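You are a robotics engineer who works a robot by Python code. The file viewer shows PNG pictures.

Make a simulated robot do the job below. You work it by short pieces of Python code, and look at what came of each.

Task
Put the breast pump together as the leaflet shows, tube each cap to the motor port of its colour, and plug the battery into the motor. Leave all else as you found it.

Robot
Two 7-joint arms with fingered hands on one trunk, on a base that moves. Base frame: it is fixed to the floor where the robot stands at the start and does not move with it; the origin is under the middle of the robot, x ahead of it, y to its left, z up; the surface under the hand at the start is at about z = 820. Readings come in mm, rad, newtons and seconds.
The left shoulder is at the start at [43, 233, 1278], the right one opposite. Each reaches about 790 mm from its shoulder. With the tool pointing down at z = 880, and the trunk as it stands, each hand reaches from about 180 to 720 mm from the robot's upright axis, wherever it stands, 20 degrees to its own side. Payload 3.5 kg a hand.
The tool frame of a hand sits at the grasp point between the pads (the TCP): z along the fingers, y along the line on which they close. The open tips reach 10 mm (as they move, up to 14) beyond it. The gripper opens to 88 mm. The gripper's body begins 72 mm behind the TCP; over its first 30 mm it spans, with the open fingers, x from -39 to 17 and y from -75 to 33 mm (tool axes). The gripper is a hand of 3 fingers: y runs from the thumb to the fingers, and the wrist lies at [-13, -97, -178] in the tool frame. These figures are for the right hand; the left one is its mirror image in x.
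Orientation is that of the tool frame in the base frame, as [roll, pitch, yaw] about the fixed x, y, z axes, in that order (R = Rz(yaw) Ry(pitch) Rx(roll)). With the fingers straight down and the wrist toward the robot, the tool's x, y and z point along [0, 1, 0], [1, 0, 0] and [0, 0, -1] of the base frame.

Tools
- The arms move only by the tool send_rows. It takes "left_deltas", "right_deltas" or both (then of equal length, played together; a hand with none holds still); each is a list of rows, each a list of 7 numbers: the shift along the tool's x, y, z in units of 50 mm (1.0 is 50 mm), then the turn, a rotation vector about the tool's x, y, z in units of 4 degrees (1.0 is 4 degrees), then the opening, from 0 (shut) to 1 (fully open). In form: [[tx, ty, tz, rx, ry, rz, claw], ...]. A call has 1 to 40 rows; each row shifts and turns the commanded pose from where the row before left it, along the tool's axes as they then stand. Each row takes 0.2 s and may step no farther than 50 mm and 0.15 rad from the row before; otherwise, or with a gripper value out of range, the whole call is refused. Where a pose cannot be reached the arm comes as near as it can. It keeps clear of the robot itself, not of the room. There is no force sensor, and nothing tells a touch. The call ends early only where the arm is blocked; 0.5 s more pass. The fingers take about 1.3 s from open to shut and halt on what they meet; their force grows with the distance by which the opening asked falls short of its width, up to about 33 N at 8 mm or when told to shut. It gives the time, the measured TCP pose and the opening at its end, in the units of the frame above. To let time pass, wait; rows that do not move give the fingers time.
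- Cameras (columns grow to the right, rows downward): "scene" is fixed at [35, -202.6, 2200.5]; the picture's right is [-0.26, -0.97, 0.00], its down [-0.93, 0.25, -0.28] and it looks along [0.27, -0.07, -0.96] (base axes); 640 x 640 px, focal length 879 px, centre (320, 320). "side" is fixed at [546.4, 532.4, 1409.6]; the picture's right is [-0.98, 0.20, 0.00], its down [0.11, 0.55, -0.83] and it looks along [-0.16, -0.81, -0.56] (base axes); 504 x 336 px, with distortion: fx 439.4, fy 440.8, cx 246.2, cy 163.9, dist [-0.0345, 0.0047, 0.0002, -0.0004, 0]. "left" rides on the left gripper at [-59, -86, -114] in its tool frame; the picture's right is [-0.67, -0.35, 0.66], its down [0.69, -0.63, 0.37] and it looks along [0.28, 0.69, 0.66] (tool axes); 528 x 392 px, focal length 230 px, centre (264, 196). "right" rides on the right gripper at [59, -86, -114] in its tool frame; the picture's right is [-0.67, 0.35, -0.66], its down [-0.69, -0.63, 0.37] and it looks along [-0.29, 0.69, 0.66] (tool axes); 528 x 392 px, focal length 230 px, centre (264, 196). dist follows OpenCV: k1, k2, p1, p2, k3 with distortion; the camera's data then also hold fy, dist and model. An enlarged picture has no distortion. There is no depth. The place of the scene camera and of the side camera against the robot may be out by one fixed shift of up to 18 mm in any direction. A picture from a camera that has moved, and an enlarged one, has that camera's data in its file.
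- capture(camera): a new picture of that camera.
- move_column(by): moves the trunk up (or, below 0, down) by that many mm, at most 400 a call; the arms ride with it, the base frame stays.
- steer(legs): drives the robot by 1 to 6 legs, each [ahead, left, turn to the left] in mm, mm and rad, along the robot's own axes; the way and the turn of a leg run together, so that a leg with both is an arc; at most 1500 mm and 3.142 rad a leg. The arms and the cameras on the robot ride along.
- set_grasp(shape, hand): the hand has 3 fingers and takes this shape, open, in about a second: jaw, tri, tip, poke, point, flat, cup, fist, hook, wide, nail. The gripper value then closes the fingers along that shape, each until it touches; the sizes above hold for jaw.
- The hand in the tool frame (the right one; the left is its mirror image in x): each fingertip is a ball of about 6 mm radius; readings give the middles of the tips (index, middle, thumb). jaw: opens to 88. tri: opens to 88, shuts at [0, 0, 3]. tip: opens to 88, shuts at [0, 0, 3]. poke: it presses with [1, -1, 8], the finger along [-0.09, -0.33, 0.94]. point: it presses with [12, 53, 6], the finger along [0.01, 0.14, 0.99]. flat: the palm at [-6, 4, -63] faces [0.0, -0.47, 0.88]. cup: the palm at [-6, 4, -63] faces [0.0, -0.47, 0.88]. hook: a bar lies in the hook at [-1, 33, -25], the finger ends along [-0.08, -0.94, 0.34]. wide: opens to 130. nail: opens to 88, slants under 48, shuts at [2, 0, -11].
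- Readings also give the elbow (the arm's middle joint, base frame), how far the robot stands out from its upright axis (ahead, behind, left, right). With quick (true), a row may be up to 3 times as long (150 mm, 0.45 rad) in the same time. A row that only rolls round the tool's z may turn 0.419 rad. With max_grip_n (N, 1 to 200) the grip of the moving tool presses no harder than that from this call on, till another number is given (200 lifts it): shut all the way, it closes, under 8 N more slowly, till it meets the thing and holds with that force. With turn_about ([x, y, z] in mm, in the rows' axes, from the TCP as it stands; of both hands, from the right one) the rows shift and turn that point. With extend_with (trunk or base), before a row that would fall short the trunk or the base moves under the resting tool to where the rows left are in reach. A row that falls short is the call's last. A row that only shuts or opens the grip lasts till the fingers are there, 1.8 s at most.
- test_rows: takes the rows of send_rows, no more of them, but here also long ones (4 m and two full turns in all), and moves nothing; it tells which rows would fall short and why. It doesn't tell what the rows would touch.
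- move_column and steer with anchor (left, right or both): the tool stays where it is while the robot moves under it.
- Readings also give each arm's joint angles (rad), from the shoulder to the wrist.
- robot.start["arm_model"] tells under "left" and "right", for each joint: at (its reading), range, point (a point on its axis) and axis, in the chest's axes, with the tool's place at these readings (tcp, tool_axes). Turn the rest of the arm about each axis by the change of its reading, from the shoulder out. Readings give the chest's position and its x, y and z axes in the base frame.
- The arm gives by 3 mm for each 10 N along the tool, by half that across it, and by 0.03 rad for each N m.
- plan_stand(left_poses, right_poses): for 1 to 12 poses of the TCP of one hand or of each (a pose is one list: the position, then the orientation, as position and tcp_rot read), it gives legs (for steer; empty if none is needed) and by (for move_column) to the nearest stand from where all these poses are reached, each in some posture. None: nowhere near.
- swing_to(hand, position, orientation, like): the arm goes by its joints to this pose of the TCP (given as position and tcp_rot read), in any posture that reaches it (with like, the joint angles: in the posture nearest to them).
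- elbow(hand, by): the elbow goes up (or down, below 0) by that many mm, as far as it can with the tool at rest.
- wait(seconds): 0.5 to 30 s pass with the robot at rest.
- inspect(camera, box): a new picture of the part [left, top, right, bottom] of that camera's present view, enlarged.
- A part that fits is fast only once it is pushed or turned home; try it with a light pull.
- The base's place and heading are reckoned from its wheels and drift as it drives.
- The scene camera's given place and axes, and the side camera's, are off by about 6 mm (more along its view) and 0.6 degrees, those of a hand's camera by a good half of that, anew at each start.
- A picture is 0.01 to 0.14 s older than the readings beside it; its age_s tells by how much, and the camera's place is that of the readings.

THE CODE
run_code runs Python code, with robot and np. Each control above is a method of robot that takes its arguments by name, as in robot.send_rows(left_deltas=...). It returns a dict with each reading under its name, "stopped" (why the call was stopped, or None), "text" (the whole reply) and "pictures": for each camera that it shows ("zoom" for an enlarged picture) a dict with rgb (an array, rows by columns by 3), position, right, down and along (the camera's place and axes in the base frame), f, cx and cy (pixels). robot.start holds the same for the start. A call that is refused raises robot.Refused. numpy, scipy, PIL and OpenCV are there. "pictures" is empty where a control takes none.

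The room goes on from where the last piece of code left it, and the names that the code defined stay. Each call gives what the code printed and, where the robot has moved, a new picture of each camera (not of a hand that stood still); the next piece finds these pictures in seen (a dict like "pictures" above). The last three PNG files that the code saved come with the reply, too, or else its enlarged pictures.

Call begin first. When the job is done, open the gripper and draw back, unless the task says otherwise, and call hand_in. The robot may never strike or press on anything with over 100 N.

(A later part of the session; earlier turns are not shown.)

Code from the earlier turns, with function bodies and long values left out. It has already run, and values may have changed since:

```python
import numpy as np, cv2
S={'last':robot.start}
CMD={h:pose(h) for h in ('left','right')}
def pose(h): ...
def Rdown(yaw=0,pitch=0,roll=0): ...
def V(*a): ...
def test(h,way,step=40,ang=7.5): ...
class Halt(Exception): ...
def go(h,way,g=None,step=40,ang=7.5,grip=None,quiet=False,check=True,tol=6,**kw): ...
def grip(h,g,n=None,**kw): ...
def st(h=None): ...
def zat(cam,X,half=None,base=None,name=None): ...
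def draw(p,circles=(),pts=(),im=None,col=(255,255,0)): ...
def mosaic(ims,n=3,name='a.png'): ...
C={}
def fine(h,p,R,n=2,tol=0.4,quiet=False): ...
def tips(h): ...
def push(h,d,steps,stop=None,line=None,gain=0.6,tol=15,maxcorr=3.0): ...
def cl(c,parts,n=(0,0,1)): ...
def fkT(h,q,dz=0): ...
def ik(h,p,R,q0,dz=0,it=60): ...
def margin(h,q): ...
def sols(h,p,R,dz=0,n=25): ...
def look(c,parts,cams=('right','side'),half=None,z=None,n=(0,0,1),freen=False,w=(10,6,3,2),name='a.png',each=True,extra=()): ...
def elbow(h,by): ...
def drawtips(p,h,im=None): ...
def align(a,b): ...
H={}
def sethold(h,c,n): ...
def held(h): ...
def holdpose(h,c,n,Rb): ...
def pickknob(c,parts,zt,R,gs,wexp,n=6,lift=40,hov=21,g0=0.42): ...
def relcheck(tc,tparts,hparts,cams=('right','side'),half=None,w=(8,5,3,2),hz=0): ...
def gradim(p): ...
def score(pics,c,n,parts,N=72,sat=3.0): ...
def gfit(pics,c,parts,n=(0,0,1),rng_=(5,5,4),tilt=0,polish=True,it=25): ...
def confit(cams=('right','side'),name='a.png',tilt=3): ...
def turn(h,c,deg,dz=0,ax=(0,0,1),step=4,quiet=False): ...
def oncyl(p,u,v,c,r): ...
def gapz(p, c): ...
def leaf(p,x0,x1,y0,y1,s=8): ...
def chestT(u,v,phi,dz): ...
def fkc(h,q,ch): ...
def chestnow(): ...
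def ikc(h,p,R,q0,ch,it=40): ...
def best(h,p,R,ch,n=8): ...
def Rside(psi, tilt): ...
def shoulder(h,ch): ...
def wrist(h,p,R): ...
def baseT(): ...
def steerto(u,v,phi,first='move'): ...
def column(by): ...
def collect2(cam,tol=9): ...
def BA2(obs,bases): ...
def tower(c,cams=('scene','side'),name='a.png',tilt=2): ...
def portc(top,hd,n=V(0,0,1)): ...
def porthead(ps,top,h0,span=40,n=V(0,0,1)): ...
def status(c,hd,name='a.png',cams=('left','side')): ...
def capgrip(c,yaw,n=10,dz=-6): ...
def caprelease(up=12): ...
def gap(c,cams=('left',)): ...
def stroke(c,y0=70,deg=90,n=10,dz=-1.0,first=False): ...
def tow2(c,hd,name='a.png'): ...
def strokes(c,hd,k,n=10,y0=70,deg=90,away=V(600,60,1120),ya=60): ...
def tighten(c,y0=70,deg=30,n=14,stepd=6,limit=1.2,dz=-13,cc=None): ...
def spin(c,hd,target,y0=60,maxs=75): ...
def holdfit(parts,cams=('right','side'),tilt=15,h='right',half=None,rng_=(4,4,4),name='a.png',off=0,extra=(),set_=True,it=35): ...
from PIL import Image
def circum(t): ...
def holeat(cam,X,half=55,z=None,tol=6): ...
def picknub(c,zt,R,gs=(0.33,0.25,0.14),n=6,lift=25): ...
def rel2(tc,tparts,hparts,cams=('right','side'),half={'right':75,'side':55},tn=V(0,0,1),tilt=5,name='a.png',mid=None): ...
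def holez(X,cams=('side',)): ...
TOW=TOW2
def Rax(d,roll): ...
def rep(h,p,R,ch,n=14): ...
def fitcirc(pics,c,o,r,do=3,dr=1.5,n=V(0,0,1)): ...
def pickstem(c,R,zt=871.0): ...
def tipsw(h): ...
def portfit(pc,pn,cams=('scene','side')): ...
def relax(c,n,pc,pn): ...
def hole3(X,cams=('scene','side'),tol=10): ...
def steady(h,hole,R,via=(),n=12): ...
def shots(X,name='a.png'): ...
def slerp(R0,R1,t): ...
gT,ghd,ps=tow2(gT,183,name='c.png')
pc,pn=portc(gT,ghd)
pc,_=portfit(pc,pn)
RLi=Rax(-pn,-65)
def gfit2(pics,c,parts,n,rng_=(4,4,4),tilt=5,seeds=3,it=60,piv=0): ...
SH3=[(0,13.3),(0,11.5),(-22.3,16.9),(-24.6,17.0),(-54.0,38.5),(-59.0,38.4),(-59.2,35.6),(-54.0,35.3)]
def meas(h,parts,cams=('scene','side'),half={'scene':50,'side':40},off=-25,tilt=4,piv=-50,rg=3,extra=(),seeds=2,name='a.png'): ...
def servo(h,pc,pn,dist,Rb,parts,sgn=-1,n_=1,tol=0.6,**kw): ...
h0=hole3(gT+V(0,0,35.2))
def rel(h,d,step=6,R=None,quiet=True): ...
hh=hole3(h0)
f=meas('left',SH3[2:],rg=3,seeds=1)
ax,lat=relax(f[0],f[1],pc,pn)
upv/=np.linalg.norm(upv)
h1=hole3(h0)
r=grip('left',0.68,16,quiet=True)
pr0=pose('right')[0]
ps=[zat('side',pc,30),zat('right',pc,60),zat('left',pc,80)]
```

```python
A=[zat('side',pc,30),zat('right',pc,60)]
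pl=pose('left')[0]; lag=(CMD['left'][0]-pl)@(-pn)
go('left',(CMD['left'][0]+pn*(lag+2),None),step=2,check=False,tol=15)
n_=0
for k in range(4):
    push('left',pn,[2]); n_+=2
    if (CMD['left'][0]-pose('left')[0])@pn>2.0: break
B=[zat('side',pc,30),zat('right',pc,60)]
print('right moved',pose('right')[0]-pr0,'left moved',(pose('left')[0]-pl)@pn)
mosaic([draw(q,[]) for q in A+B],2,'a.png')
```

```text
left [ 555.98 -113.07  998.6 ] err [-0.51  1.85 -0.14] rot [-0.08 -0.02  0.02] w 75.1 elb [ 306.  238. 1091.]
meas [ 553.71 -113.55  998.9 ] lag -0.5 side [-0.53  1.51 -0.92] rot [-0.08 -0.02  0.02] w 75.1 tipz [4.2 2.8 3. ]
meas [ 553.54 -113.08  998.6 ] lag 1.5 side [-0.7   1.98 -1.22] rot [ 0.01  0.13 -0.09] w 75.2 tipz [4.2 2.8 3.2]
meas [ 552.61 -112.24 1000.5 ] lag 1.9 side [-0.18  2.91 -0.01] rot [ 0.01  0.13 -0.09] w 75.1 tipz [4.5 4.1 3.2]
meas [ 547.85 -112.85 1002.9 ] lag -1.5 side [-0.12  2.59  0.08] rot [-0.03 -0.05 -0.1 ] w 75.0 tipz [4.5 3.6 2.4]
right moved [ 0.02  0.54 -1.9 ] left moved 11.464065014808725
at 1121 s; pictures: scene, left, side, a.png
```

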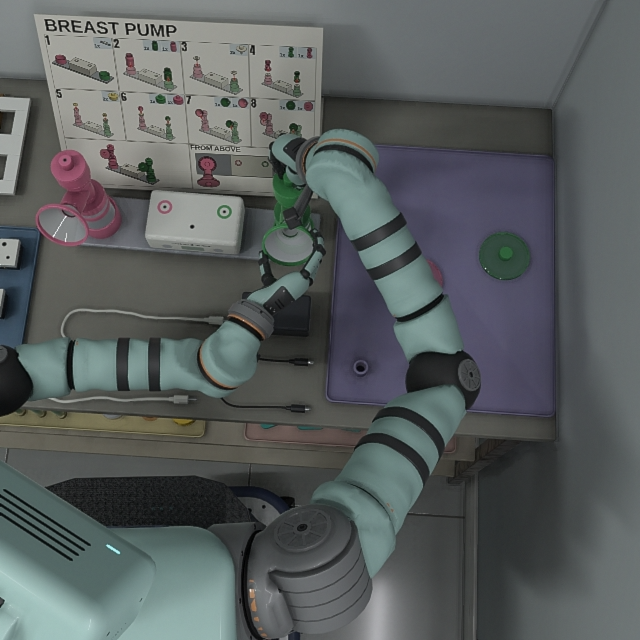

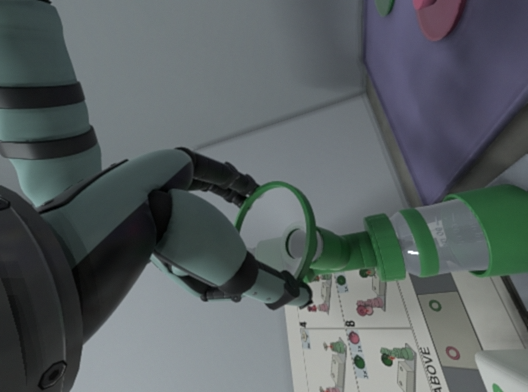

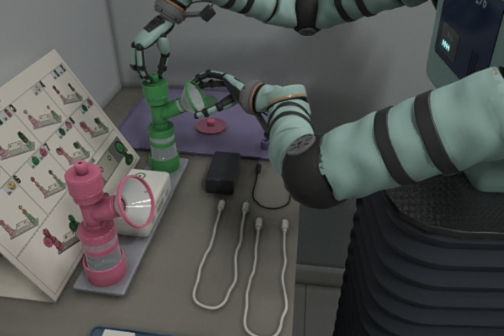

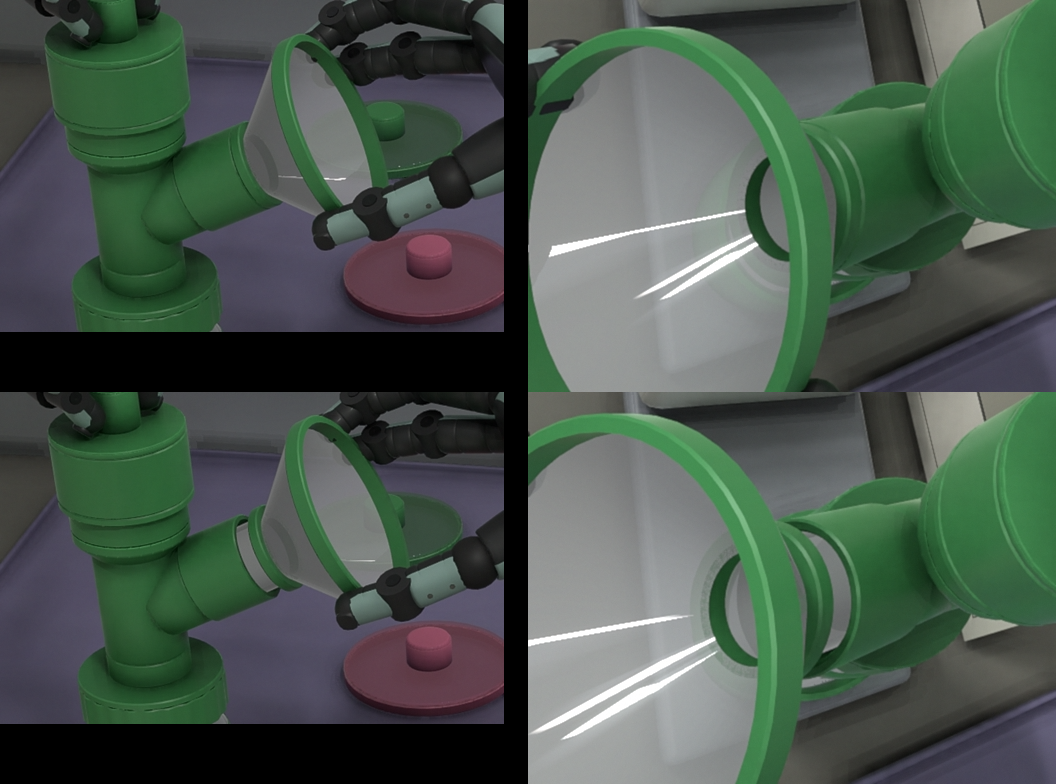

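```python
push('left',-pn,[3,3,2,2,1.5,1.5,1.5,1.5],stop=4.2)
print('right moved',pose('right')[0]-pr0)
A=[zat('side',pc,30),zat('right',pc,60)]
pl=pose('left')[0]; lag=(CMD['left'][0]-pl)@(-pn); cmd0=CMD['left'][0].copy()
go('left',(cmd0+pn*9.0,None),step=2,check=False,tol=15)
print('lag',(CMD['left'][0]-pose('left')[0])@pn,'left moved',(pose('left')[0]-pl)@pn)
B=[zat('side',pc,30),zat('right',pc,60)]
mosaic([draw(q,[]) for q in A+B],2,'a.png')
```

```text
meas [ 551.24 -113.46 1001.  ] lag 0.6 side [-0.19  1.77 -0.16] rot [-0.07  0.22 -0.1 ] w 75.0 tipz [4.5 3.6 2.4]
meas [ 554.92 -111.85  999.8 ] lag -0.3 side [-0.04  3.16  0.32] rot [-0.06  0.   -0.05] w 74.4 tipz [4.5 3.6 2.4]
meas [ 555.46 -112.19  999.9 ] lag 1.3 side [0.12 2.8  0.61] rot [-0.06  0.   -0.05] w 74.1 tipz [4.5 3.6 3.3]
meas [ 556.01 -113.17  997.7 ] lag 1.9 side [-0.58  1.75 -0.99] rot [-0.1  -0.05 -0.26] w 74.5 tipz [4.5 3.6 3. ]
meas [ 556.2 -113.1  997.4] lag 3.1 side [-0.67  1.8  -1.16] rot [-0.08 -0.02 -0.04] w 74.6 tipz [4.5 3.6 3. ]
meas [ 558.09 -114.56  996.4 ] lag 2.5 side [-0.63  0.23 -1.28] rot [-0.08 -0.02 -0.04] w 74.2 tipz [4.5 3.6 3. ]
meas [ 558.02 -114.05  996.8 ] lag 4.2 side [-0.51  0.74 -0.97] rot [-0.04  0.16 -0.15] w 74.1 tipz [4.1 3.6 2.2]
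right moved [ 0.28  0.42 -1.9 ]
left [ 553.96 -113.35 1000.9 ] err [-0.28  1.7   1.08] rot [-0.03  0.06 -0.07] w 74.8 elb [ 305.  237. 1092.]
lag -0.6249982322407238 left moved 5.383304890325624
at 1127 s; pictures: scene, left, side, a.png
```

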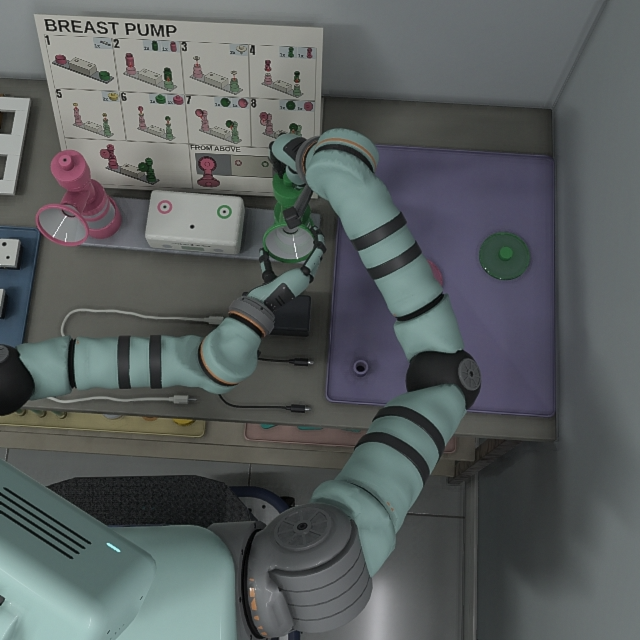

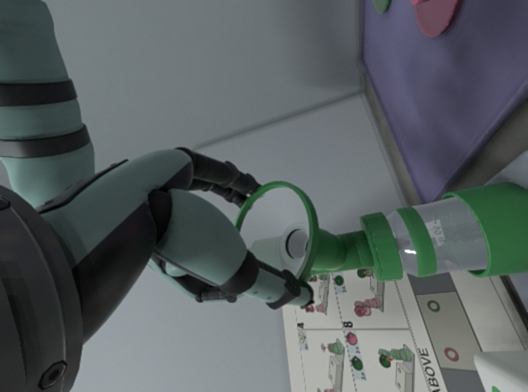

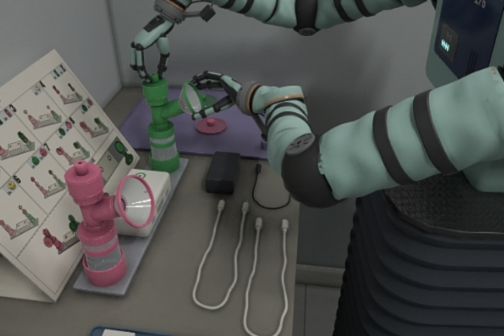

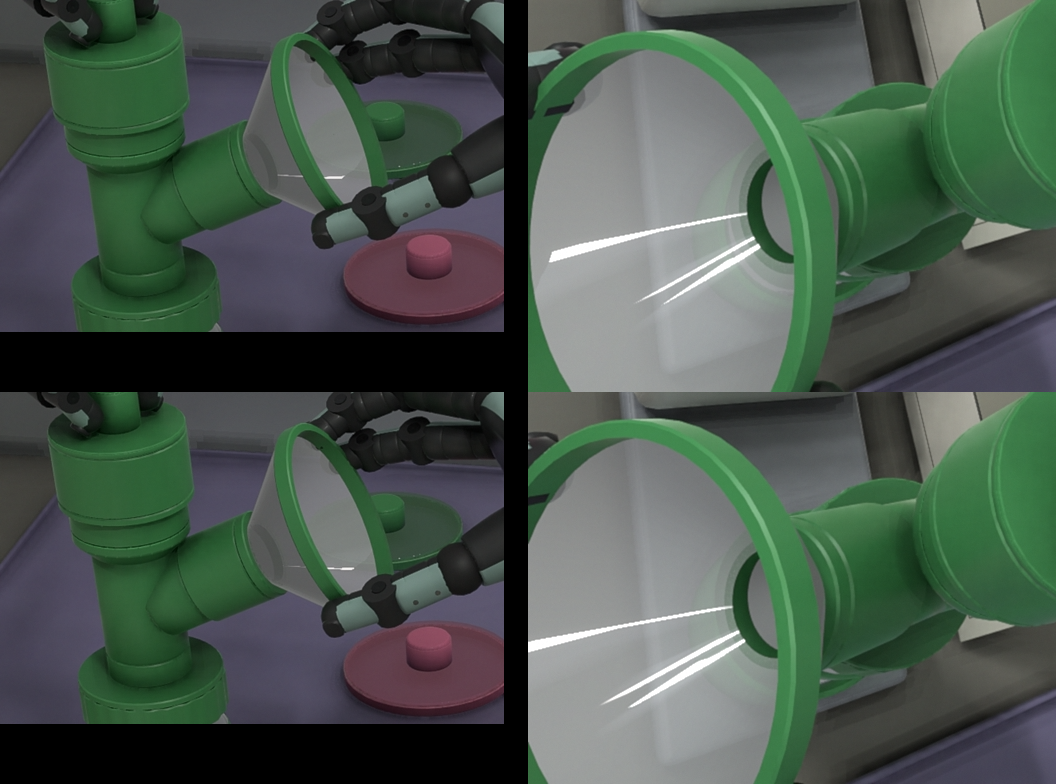

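```python
go('left',(cmd0+pn*11.2,None),step=2,check=False,tol=15)
B=[zat('side',pc,30),zat('right',pc,60)]
print('lag',(CMD['left'][0]-pose('left')[0])@pn)
go('left',(cmd0+pn*2.0,None),step=2,check=False,tol=15)
go('left',(cmd0+pn*6.5,None),step=2,check=False,tol=15)
grip('left',0.85,quiet=True); grip('left',1.0)
go('left',[(CMD['left'][0]+pn*25,None,6),(CMD['left'][0]+pn*80,None,20)])
grip('right',0.25,quiet=True); grip('right',0.45)
go('right',(CMD['right'][0]+V(0,0,45),None),step=10)
go('right',[(V(610,-200,1115),Rdown(25)),(V(570,-300,1020),Rdown(10))],step=30)
gT,ghd,ps=tow2(gT,183,name='c.png')
pc,pn=portc(gT,ghd)
ps=[zat('scene',pc+pn*15,45),zat('side',pc+pn*15,32)]
f=gfit2(ps[:2],pc-pn*22,SH3[2:],-pn,rng_=(3,3,3),tilt=4,piv=-22,seeds=2); print(f); relax(f[0],f[1],pc,pn)
mosaic([draw(q,[]) for q in B]+[draw(q,cl(f[0],SH3[2:],f[1])) for q in ps],2,'a.png')
```

```text
left [ 553.93 -113.58 1000.  ] err [ 1.67  1.6  -0.77] rot [ 0.04  0.18 -0.11] w 74.3 elb [ 306.  239. 1092.]
lag 1.924800776313312
left [ 556.49 -113.32  998.  ] err [-4.06  1.35  1.19] rot [-0.13  0.12 -0.12] w 74.2 elb [ 309.  236. 1092.]
left [ 554.05 -113.01  999.3 ] err [-2.44  1.91  0.56] rot [ 0.05  0.08 -0.08] w 74.2 elb [ 306.  238. 1093.]
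left [ 555.76 -113.04  998.8 ] err [-0.74  1.88  0.06] rot [-0.05  0.03  0.06] w 87.5 elb [ 306.  237. 1097.]
left [ 482.33 -117.9  1034.1 ] err [-2.09  1.43  0.92] rot [-0.06  0.    0.07] w 87.5 elb [ 292.  246. 1074.]
right [ 635.54 -112.11 1047.7 ] err [ 0.21  0.6  -1.7 ] rot [-0.   -0.    0.11] w 38.0 elb [ 334. -320. 1127.]
right [ 636.15 -111.15 1094.  ] err [ 0.83  1.56 -0.4 ] rot [-0.09 -0.07  0.11] w 38.0 elb [ 348. -319. 1152.]
right [ 570.63 -300.04 1019.7 ] err [ 0.63 -0.04 -0.3 ] rot [-0.17 -0.36  0.1 ] w 38.0 elb [ 212. -425. 1122.]
top [ 632.29 -109.94 1018.76] tilt [-0.45  0.29] ((345, 529), 450) port (np.float64(184.0), 103)
  scores [496, 496] spread [0.  0.4]
(array([ 605.55, -111.23,  975.08]), array([ 0.9 ,  0.05, -0.43]), np.float64(496.27416094157286))
  axial -22.3  left 0.6 up -0.2 | angle left -0.5 up 0.2
at 1142 s; pictures: scene, right, left, side, c.png, a.png
```

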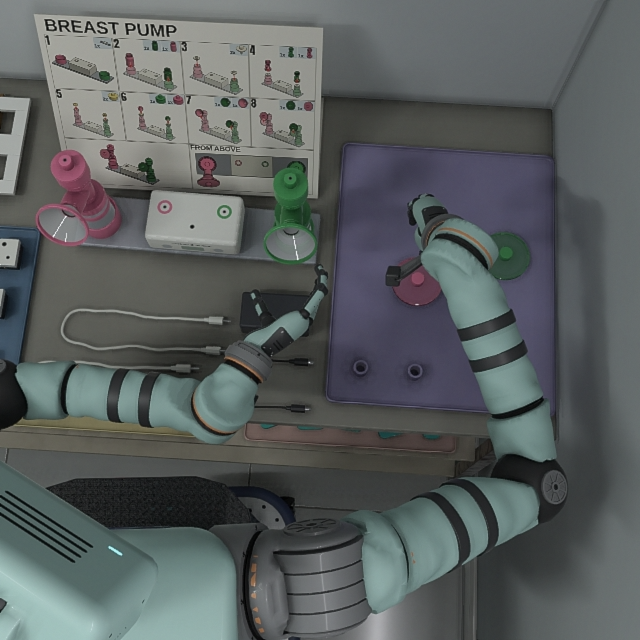

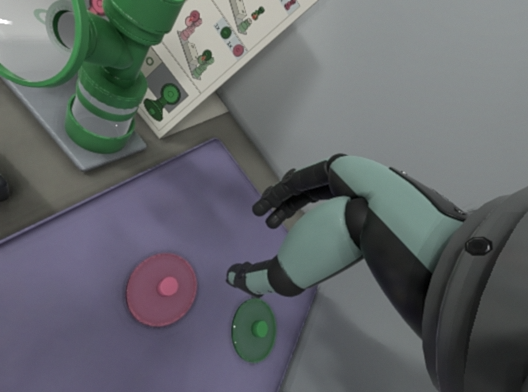

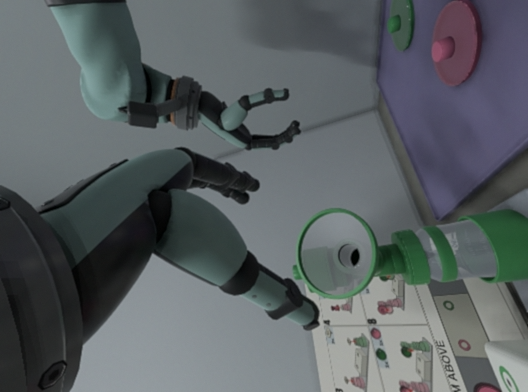

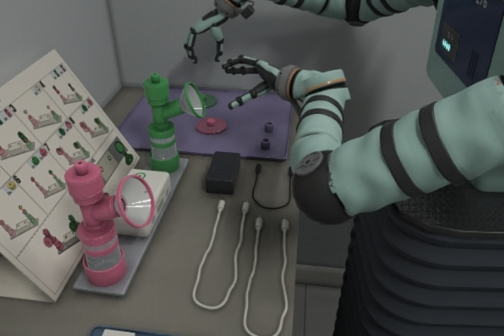

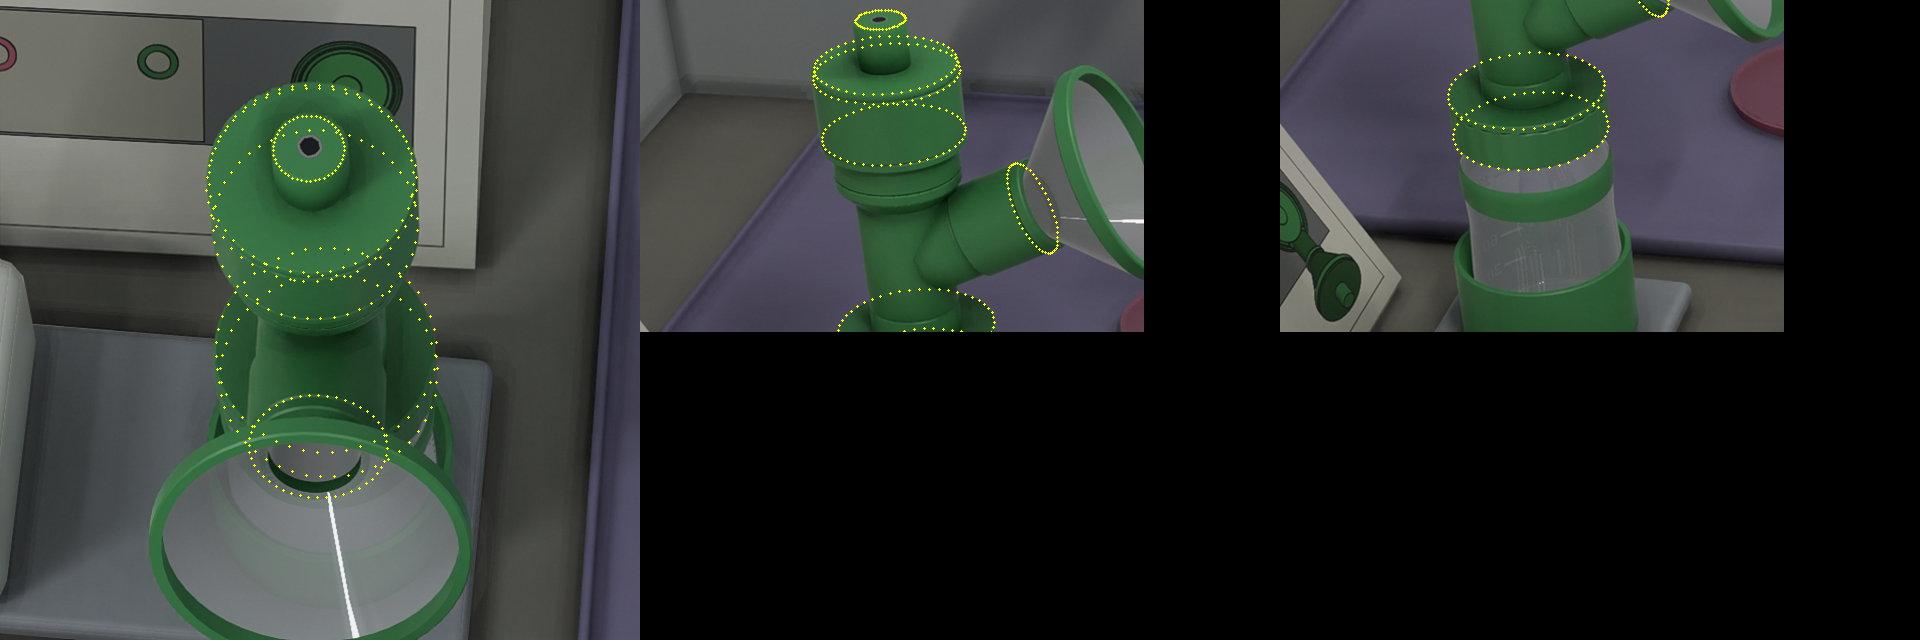

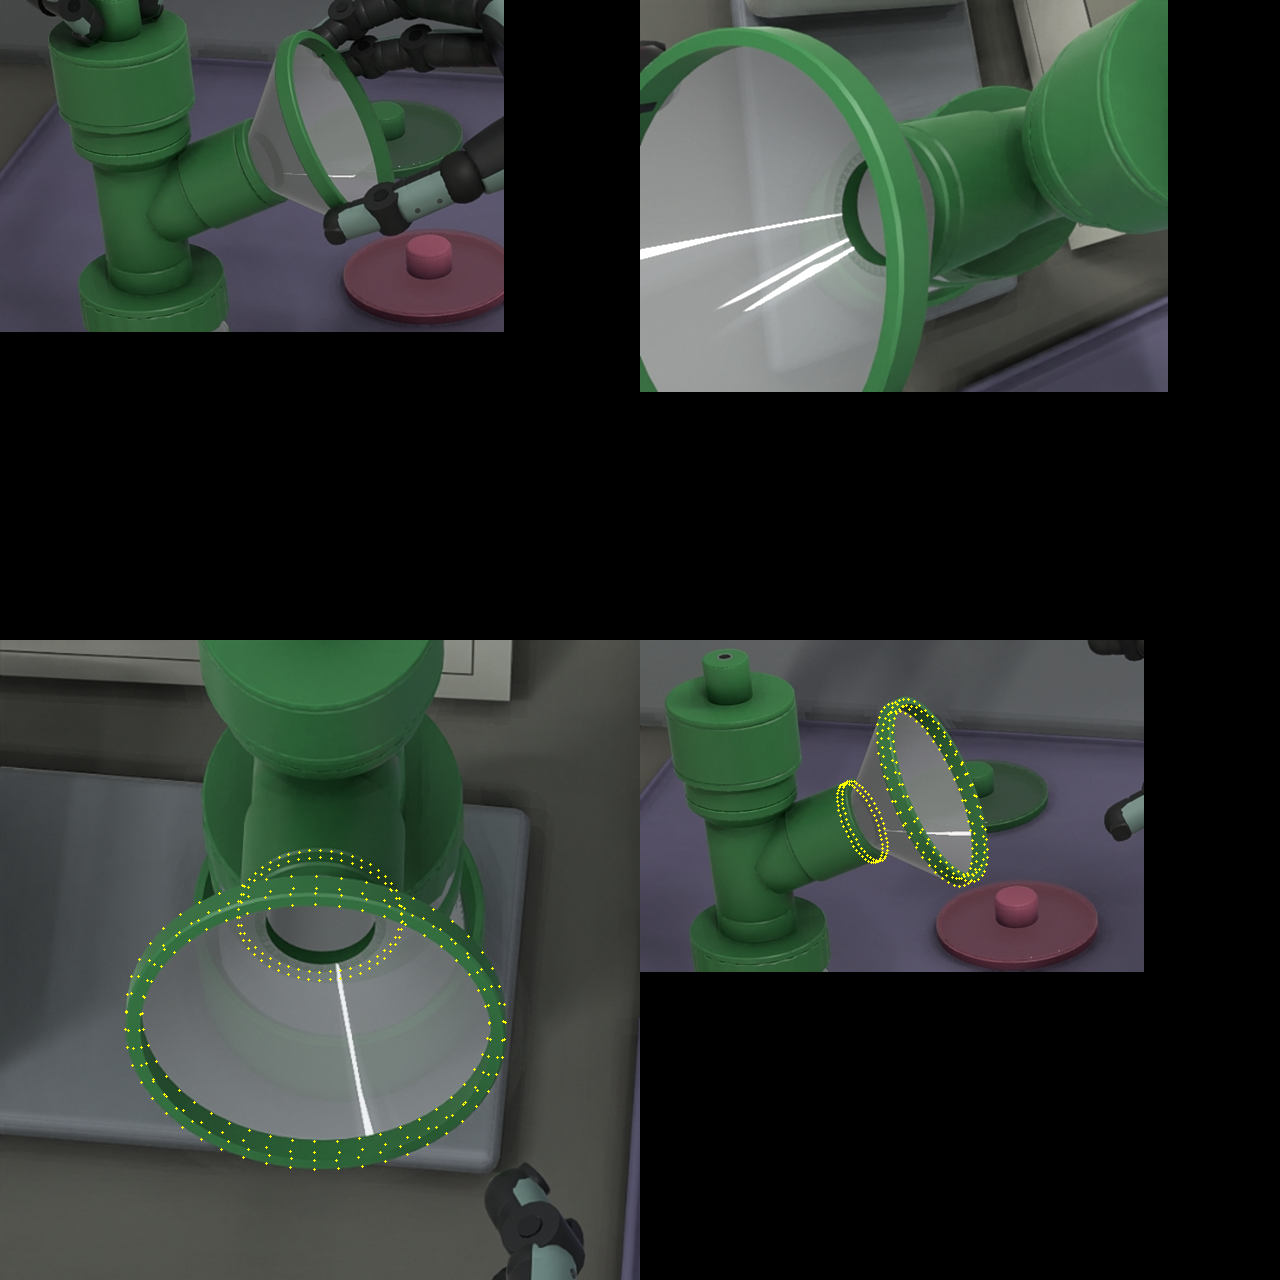

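```python
ch=chestnow(); gS=(f[0],f[1])
P=f[0]-f[1]*72
print('right',' | '.join('%d:%s'%(r,rep('right',P,Rax(f[1],r),ch)) for r in (-45,-20,0,20,45,90)))
for tl in (20,35,50,65):
    print('left cap tilt',tl,' | '.join('%d:%s'%(ps_,rep('left',gT+V(0,0,8),Rside(ps_,tl),ch)) for ps_ in (-60,-75,-90,-105)))
c=C['gcov_knob'][0]; c2=C['pcov_knob'][0]
ps=[zat('scene',c,30),zat('side',c2,22),zat('right',c2,45),zat('right',c,35)]
COV=[(0,10.1),(-12.5,41.3),(-20,41.5)]
mosaic([draw(q,cl(cc_,COV)) for q,cc_ in zip(ps,(c,c2,c2,c))],2,'a.png')
```

```text
right -45:m0.53 el[ 130 -250  960] | -20:m0.52 el[ 120 -290  970] | 0:m0.52 el[  70 -230  960] | 20:m0.50 el[  70 -240  960] | 45:m0.47 el[  80 -240  960] | 90:m0.42 el[ 150 -360 1020]
left cap tilt 20 -60:m0.38 el[ 360  220 1220] | -75:m0.44 el[ 360  210 1250] | -90:m0.53 el[ 350  260 1180] | -105:   --   
left cap tilt 35 -60:m0.18 el[ 290  190 1090] | -75:m0.47 el[ 340  250 1150] | -90:m0.52 el[ 350  260 1170] | -105:m0.42 el[ 350  220 1180]
left cap tilt 50 -60:m0.33 el[ 340  200 1190] | -75:m0.45 el[ 360  220 1240] | -90:m0.49 el[ 360  230 1240] | -105:m0.41 el[ 350  220 1200]
left cap tilt 65 -60:m0.15 el[ 320  130 1230] | -75:m0.29 el[ 340  170 1230] | -90:m0.35 el[ 350  190 1220] | -105:m0.35 el[ 350  180 1250]
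at 1142 s; pictures: a.png
```

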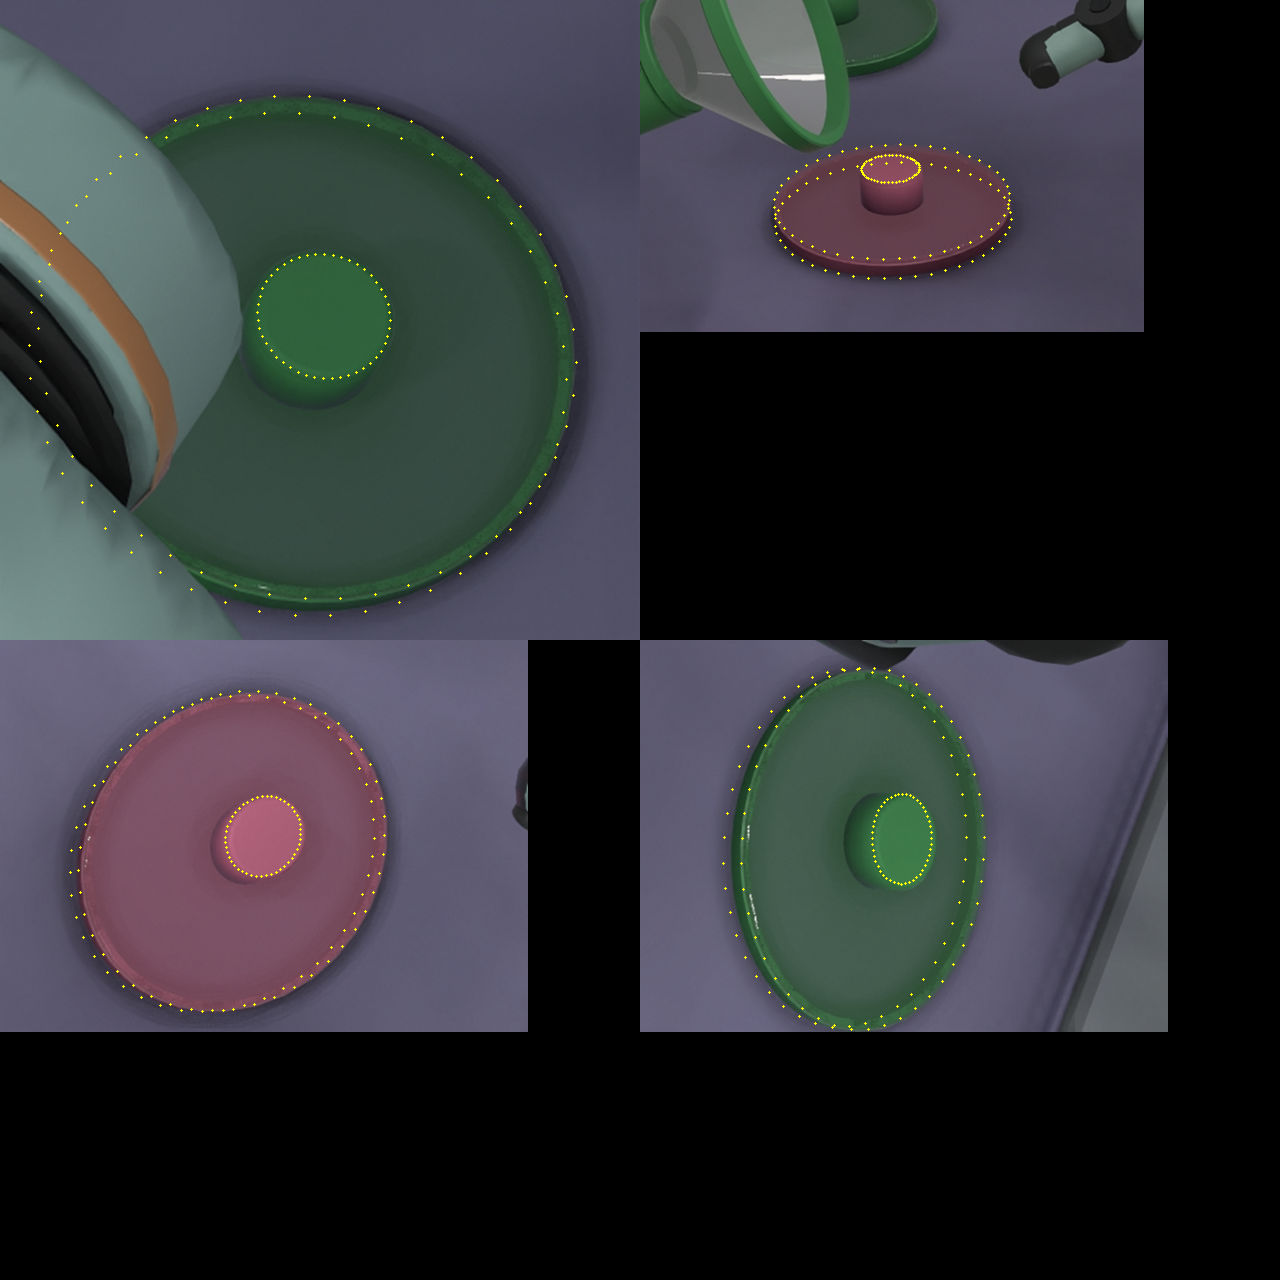

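```python
pz=[ps[1],zat('side',c,18)]
print('pink',[fitcirc([ps[1]],c2,o,r,do=3,dr=1.5) for o,r in ((0,10.1),(-13.5,40.5),(-19,41))])
print('green',[fitcirc([ps[0],pz[1]],c,o,r,do=2.5,dr=1.0) for o,r in ((0,10.1),(-13.5,41),(-13.5,38.5),(-19,41))])
Image.fromarray(ps[1]['rgb']).resize((1512,996),Image.BICUBIC).save('a.png')
wl=[(V(440,-20,1100),pose('left')[1]),(V(470,130,1150),Rside(-75,40))]
print(test('left',wl)); go('left',wl,step=30)
```

```text
pink [(np.float64(-0.2), np.float64(10.42), 66), (np.float64(-14.4), np.float64(41.68), 60), (np.float64(-16.0), np.float64(41.24), 52)]
green [(np.float64(-0.3), np.float64(10.23), 83), (np.float64(-12.8), np.float64(41.27), 77), (np.float64(-14.1), np.float64(39.01), 60), (np.float64(-21.1), np.float64(40.37), 49)]
every row is in reach
left [ 469.91  131.95 1151.  ] err [-0.09  1.95  1.  ] rot [-0.11 -0.09 -0.13] w 87.5 elb [ 227.  357. 1014.]
at 1147 s; pictures: scene, left, side, a.png
```

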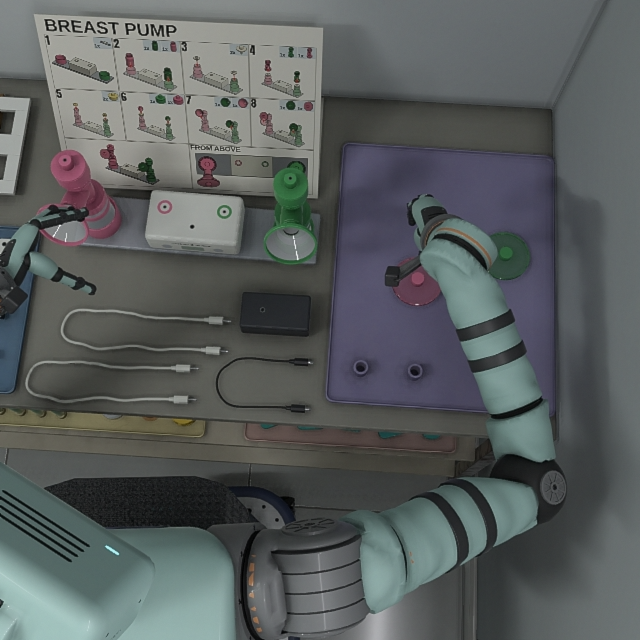

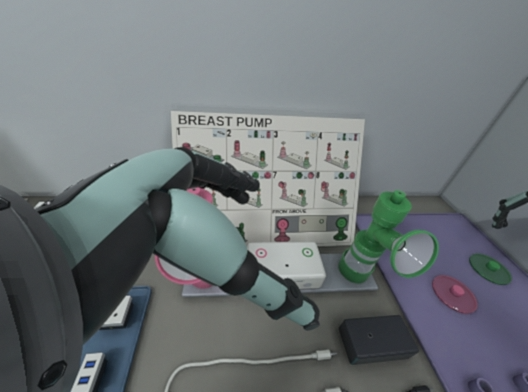

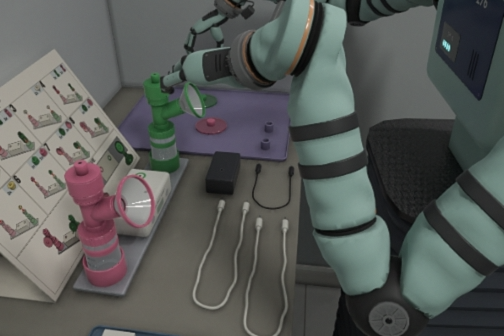

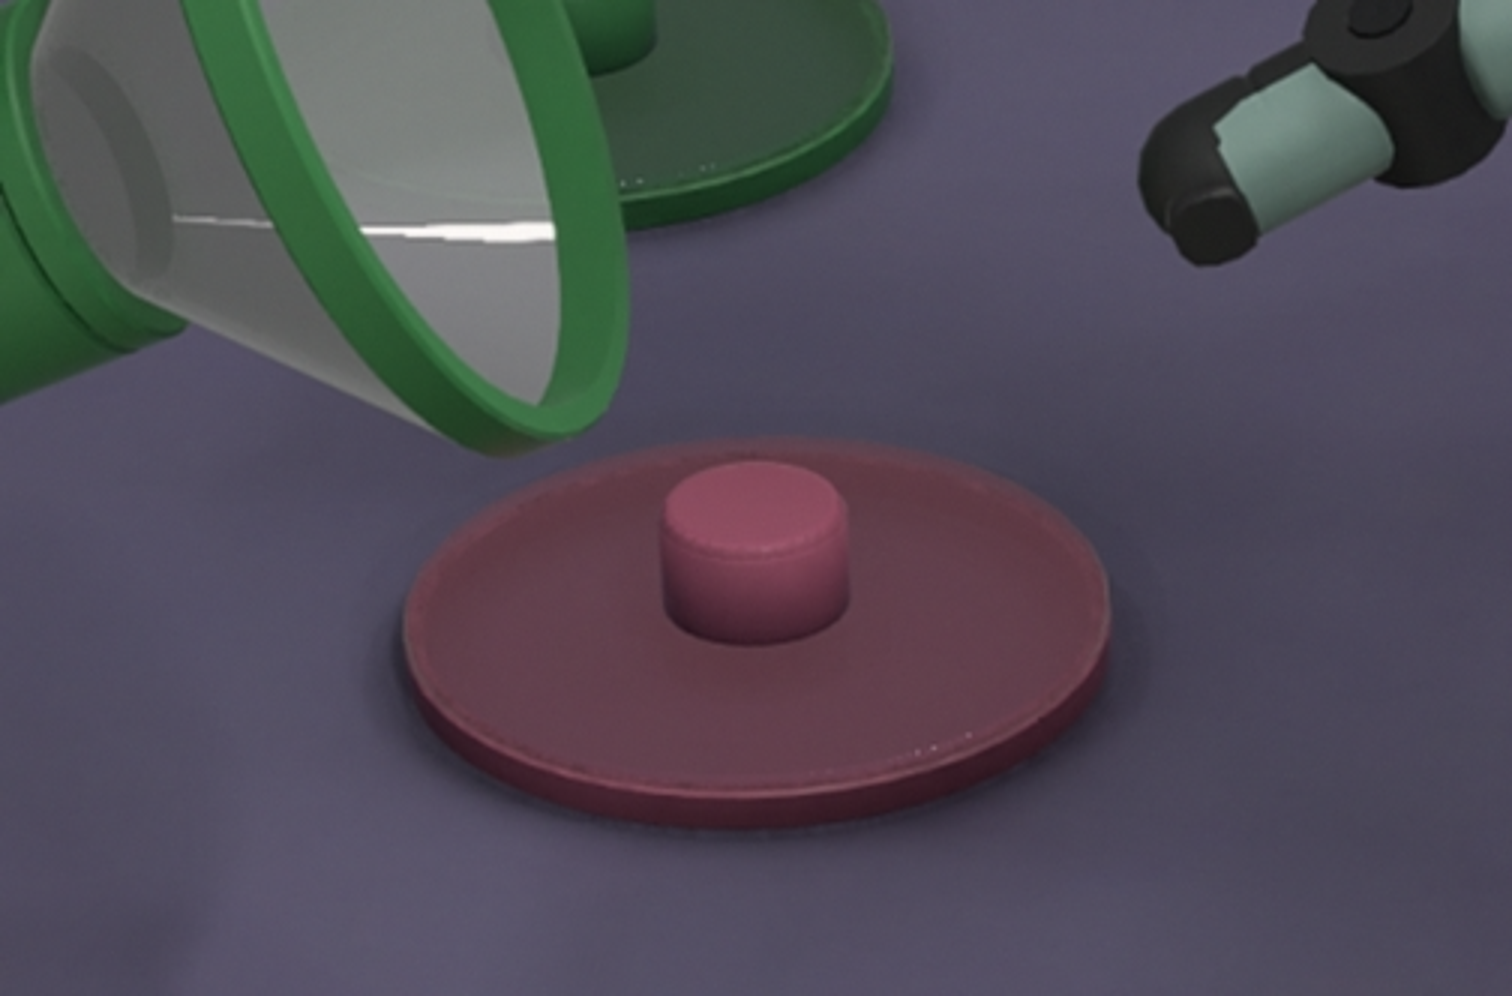

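```python
COV=[(-0.2,10.3),(-14.4,41.5),(-19.3,41.5)]
c=C['gcov_knob'][0]; Rc=Rdown(-15)
way=[(V(600,-400,960),Rdown(-10)),(V(c[0],c[1],910),Rc),(V(c[0],c[1],870),Rc)]
print(test('right',way+[(V(c[0],c[1],840),Rc)]))
elbow('right',-60)
go('right',way,step=25,g=0.5)
def pickcover(c,R,zt=840.0):
    fine('right',V(c[0],c[1],zt+24),R,n=1)
    p=zat('right',c-V(0,0,10),85); f=gfit([p],c,COV[:2],rng_=(5,5,0),it=20); print('seen',f[0]-c,f[2])
    t=0.5*c+0.5*f[0]; t[2]=zt; t=t-R@V(0,1.0,0)
    go('right',(t+V(0,0,9),R),step=8,quiet=True); go('right',(t,R),step=5)
    for g in (0.38,0.3,0.24,0.16): r=grip('right',g,6,quiet=True); print(g,r['right_width'],tips('right').tolist())
    cc=circum(tips('right')); print(cc); p,R=pose('right'); H['right']=(V(0.2,1.2,p[2]-c[2]),V(0,0,-1))
    if abs(r['right_width']-18)>5: raise Halt('width')
    r=grip('right',0.05,12,quiet=True)
    go('right',(CMD['right'][0]+V(0,0,25),None),step=6); print(S['last']['right_width'],tips('right').tolist())
pickcover(c,Rc)
ps=[zat('right',held('right')[0],95),zat('side',held('right')[0],22)]; mosaic([draw(q,cl(held('right')[0],COV)) for q in ps],3,'a.png')
```

```text
every row is in reach
right [ 569.68 -300.06 1018.2 ] x [-0.18  0.98 -0.  ] y [0.98 0.18 0.  ] z [ 0. -0. -1.] w 38.0 J [ 0.36  0.73  0.17  1.8   1.31 -1.82  0.62] el [ 225. -365. 1055.]
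right [ 624.37 -455.52  871.  ] err [0.22 1.42 1.  ] rot [ 0.04  0.14 -0.17] w 42.7 elb [ 253. -352. 1064.]
fine right [ 624.51 -456.53  863.5 ] err [ 0.36  0.41 -0.5 ] rot [ 0.04  0.14 -0.17] elb [ 255. -353. 1063.]
seen [-0.76 -0.38  0.  ] ((109, 138), 112)
right [ 622.48 -457.99  840.5 ] err [-0.33 -1.11  0.5 ] rot [ 0.17 -0.26  0.4 ] w 43.3 elb [ 254. -345. 1062.]
0.38 36.3 [[7.0, 23.4, 3.0], [-7.2, 23.4, 3.6], [-0.3, -22.7, 2.0]]
0.3 23.1 [[7.2, 18.3, 2.9], [-8.4, 15.8, 3.3], [0.9, -14.1, 1.7]]
0.24 21.3 [[7.4, 16.0, 3.5], [-8.5, 15.2, 3.2], [0.9, -14.1, 1.7]]
0.16 21.1 [[7.9, 15.0, 3.4], [-8.5, 15.2, 3.2], [1.0, -13.1, 1.9]]
(array([-0.46,  2.16]), np.float64(15.324636340526622))
right [ 620.9  -455.89  864.7 ] err [-1.91  0.98 -0.3 ] rot [ 0.15 -0.31  0.29] w 16.1 elb [ 249. -352. 1058.]
16.1 [[7.4, 16.0, 4.1], [-8.5, 14.6, 3.1], [1.1, -11.9, 1.6]]
at 1158 s; pictures: scene, right, side, a.png
```

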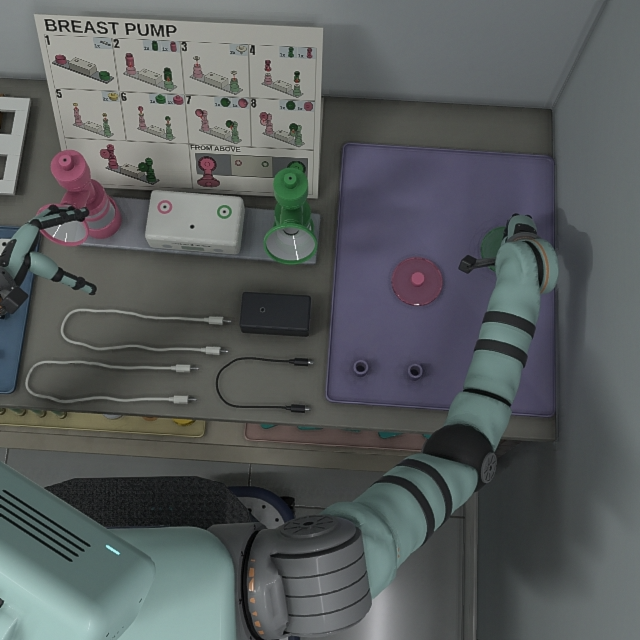

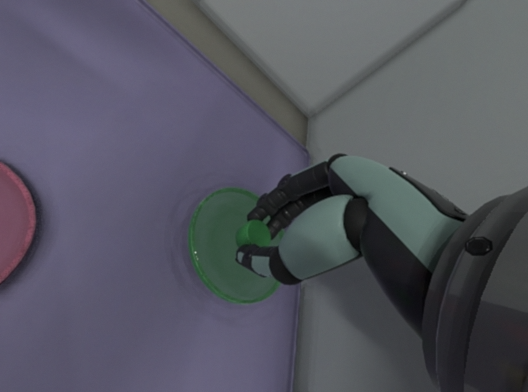

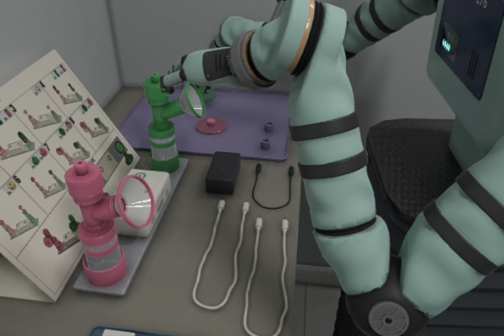

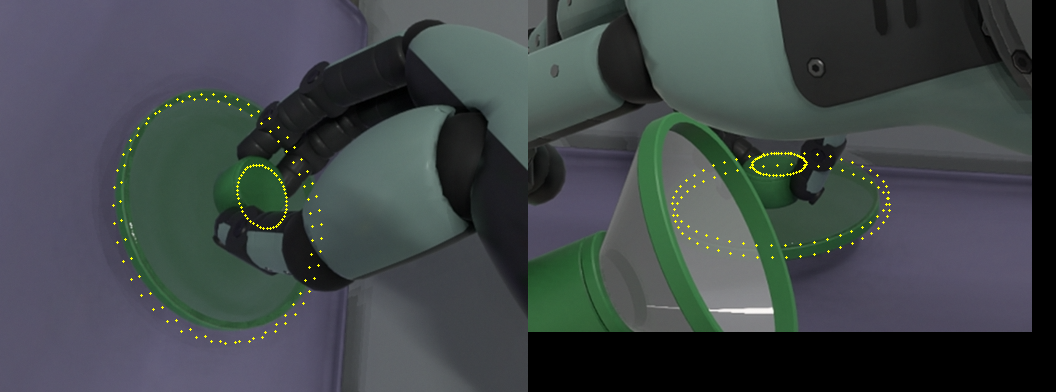

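```python
go('left',(V(400,210,1050),None),step=30)
sc,sn=gS[0]-59.2*gS[1],-gS[1]   # rim face centre, outward normal
RRi=Rax(-sn,20)
p,R=holdpose('right',sc+sn*(19.3+35),sn,RRi)
wr=[(V(580,-400,950),Rc),(V(500,-280,1010),slerp(Rc,R,0.6)),(p+sn*15+V(0,-70,0),R),(p,R)]
print(test('right',wr)); go('right',wr,step=25,ang=6)
st('right')
f=meas('right',COV,half={'scene':50,'side':36},off=-15,tilt=10,piv=-10,rg=5,extra=[(sc,38.4,sn)],seeds=3)
relax(f[0]-19.3*f[1],-f[1],sc,sn)
```

```text
left [ 401.13  212.43 1049.1 ] err [ 1.13  2.43 -0.9 ] rot [-0.05 -0.34 -0.23] w 87.5 elb [ 59. 403. 976.]
every row is in reach
right [ 500.88 -116.7  1020.3 ] err [-3.83  1.22 -1.32] rot [-0.33  0.01  0.07] w 15.7 elb [  34. -250.  964.]
right [ 500.88 -116.7  1020.3 ] x [-0.2   0.93 -0.31] y [0.38 0.37 0.85] z [ 0.9   0.05 -0.43] w 15.7 J [-0.24  0.23 -0.16  2.17  0.14 -0.13 -0.2 ] el [  34. -250.  964.]
  scores [237, 236, 236] spread [0.  0.1 0.1]
  d [0.48 1.94 0.69]
in hand [ 1.69  2.69 -2.  ] [-0.03  0.03 -1.  ]
  axial 37.6  left 3.6 up -2.6 | angle left 0.7 up -2.1
at 1165 s; pictures: scene, right, left, side, a.png
```

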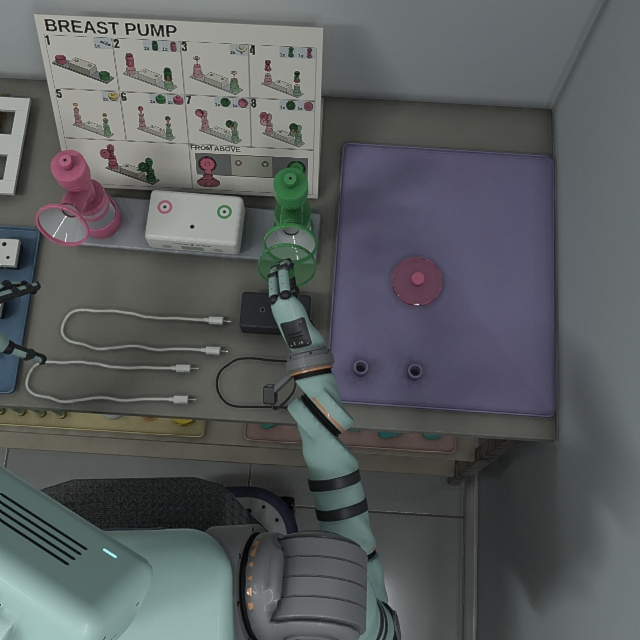

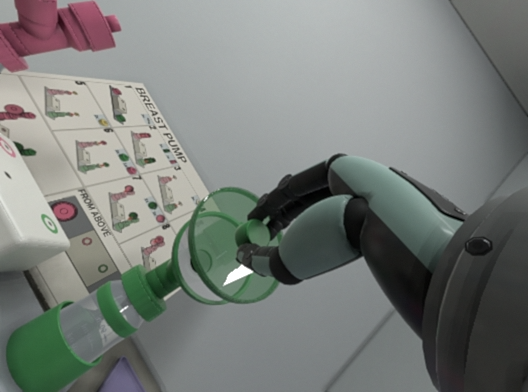

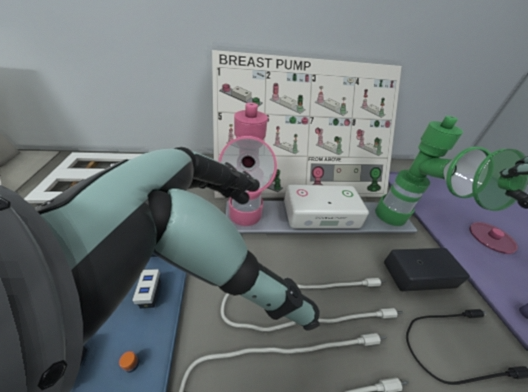

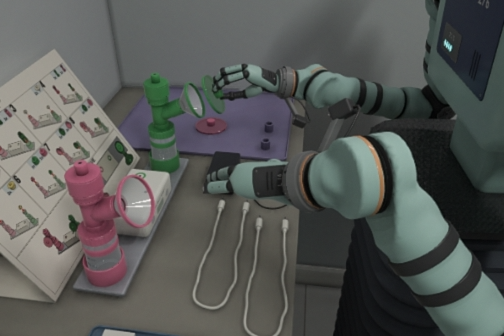

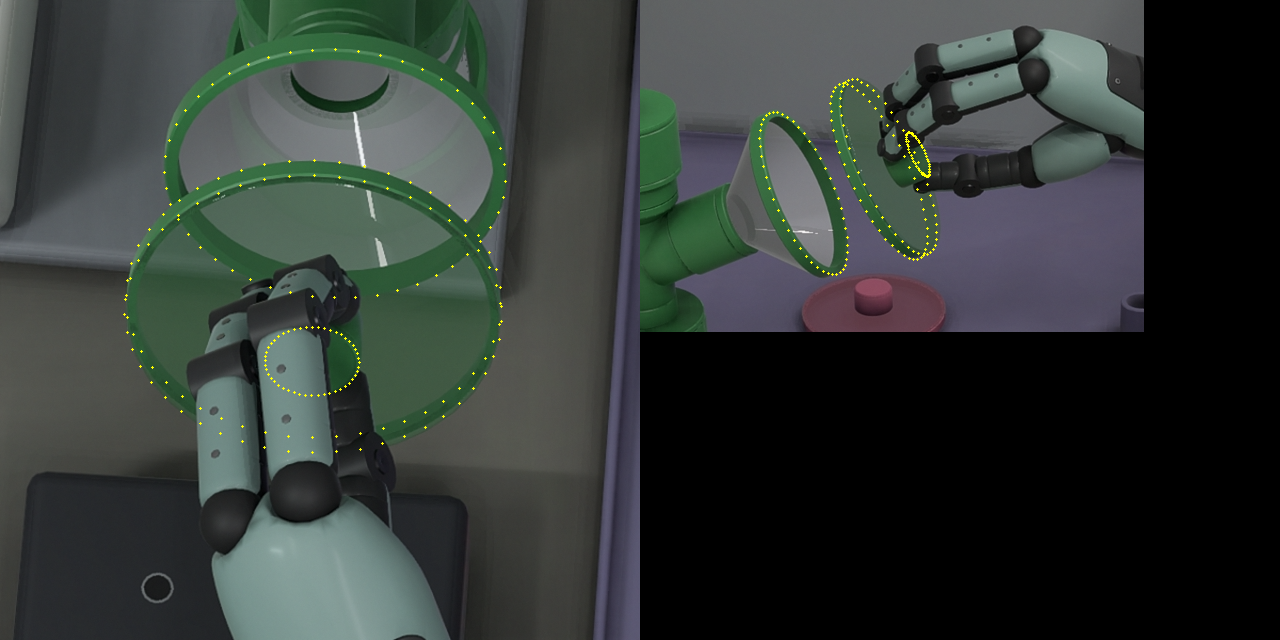

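```python
RLs=Rside(-90,58); t=V(gT[0],gT[1],1028.5)-RLs@V(0,0.5,0)
wl=[(V(470,130,1150),Rside(-80,45)),(V(600,-20,1150),RLs),(t-RLs[:,2]*60+V(0,0,10),RLs),(t-RLs[:,2]*40,RLs)]
print(test('left',wl+[(t,RLs)]))
go('left',wl,step=25,g=0.75); st('left')
ps=[zat('left',gT+V(0,0,10),70),zat('side',gT,50),zat('scene',gT,50)]
fl=gfit(ps[:1],gT,TOW[:4],rng_=(4,4,4)); print('left sees',fl[0]-gT,fl[2])
mosaic([draw(q,cl(gT,TOW),pts=tipsw('left')) for q in ps],3,'a.png')
```

```text
every row is in reach
left [ 631.86  -86.48 1061.9 ] err [ 0.06  2.26 -0.52] rot [0.03 0.08 0.02] w 64.8 elb [ 346.  232. 1165.]
left [ 631.86  -86.48 1061.9 ] x [-0.    0.85 -0.53] y [ 1.  0. -0.] z [-0.   -0.53 -0.85] w 64.8 J [ 1.28  0.01 -0.8   1.    0.95 -1.17  1.51] el [ 346.  232. 1165.]
left sees [-3.28  0.12  2.77] ((131, 206), 157)
at 1169 s; pictures: scene, left, side, a.png
```

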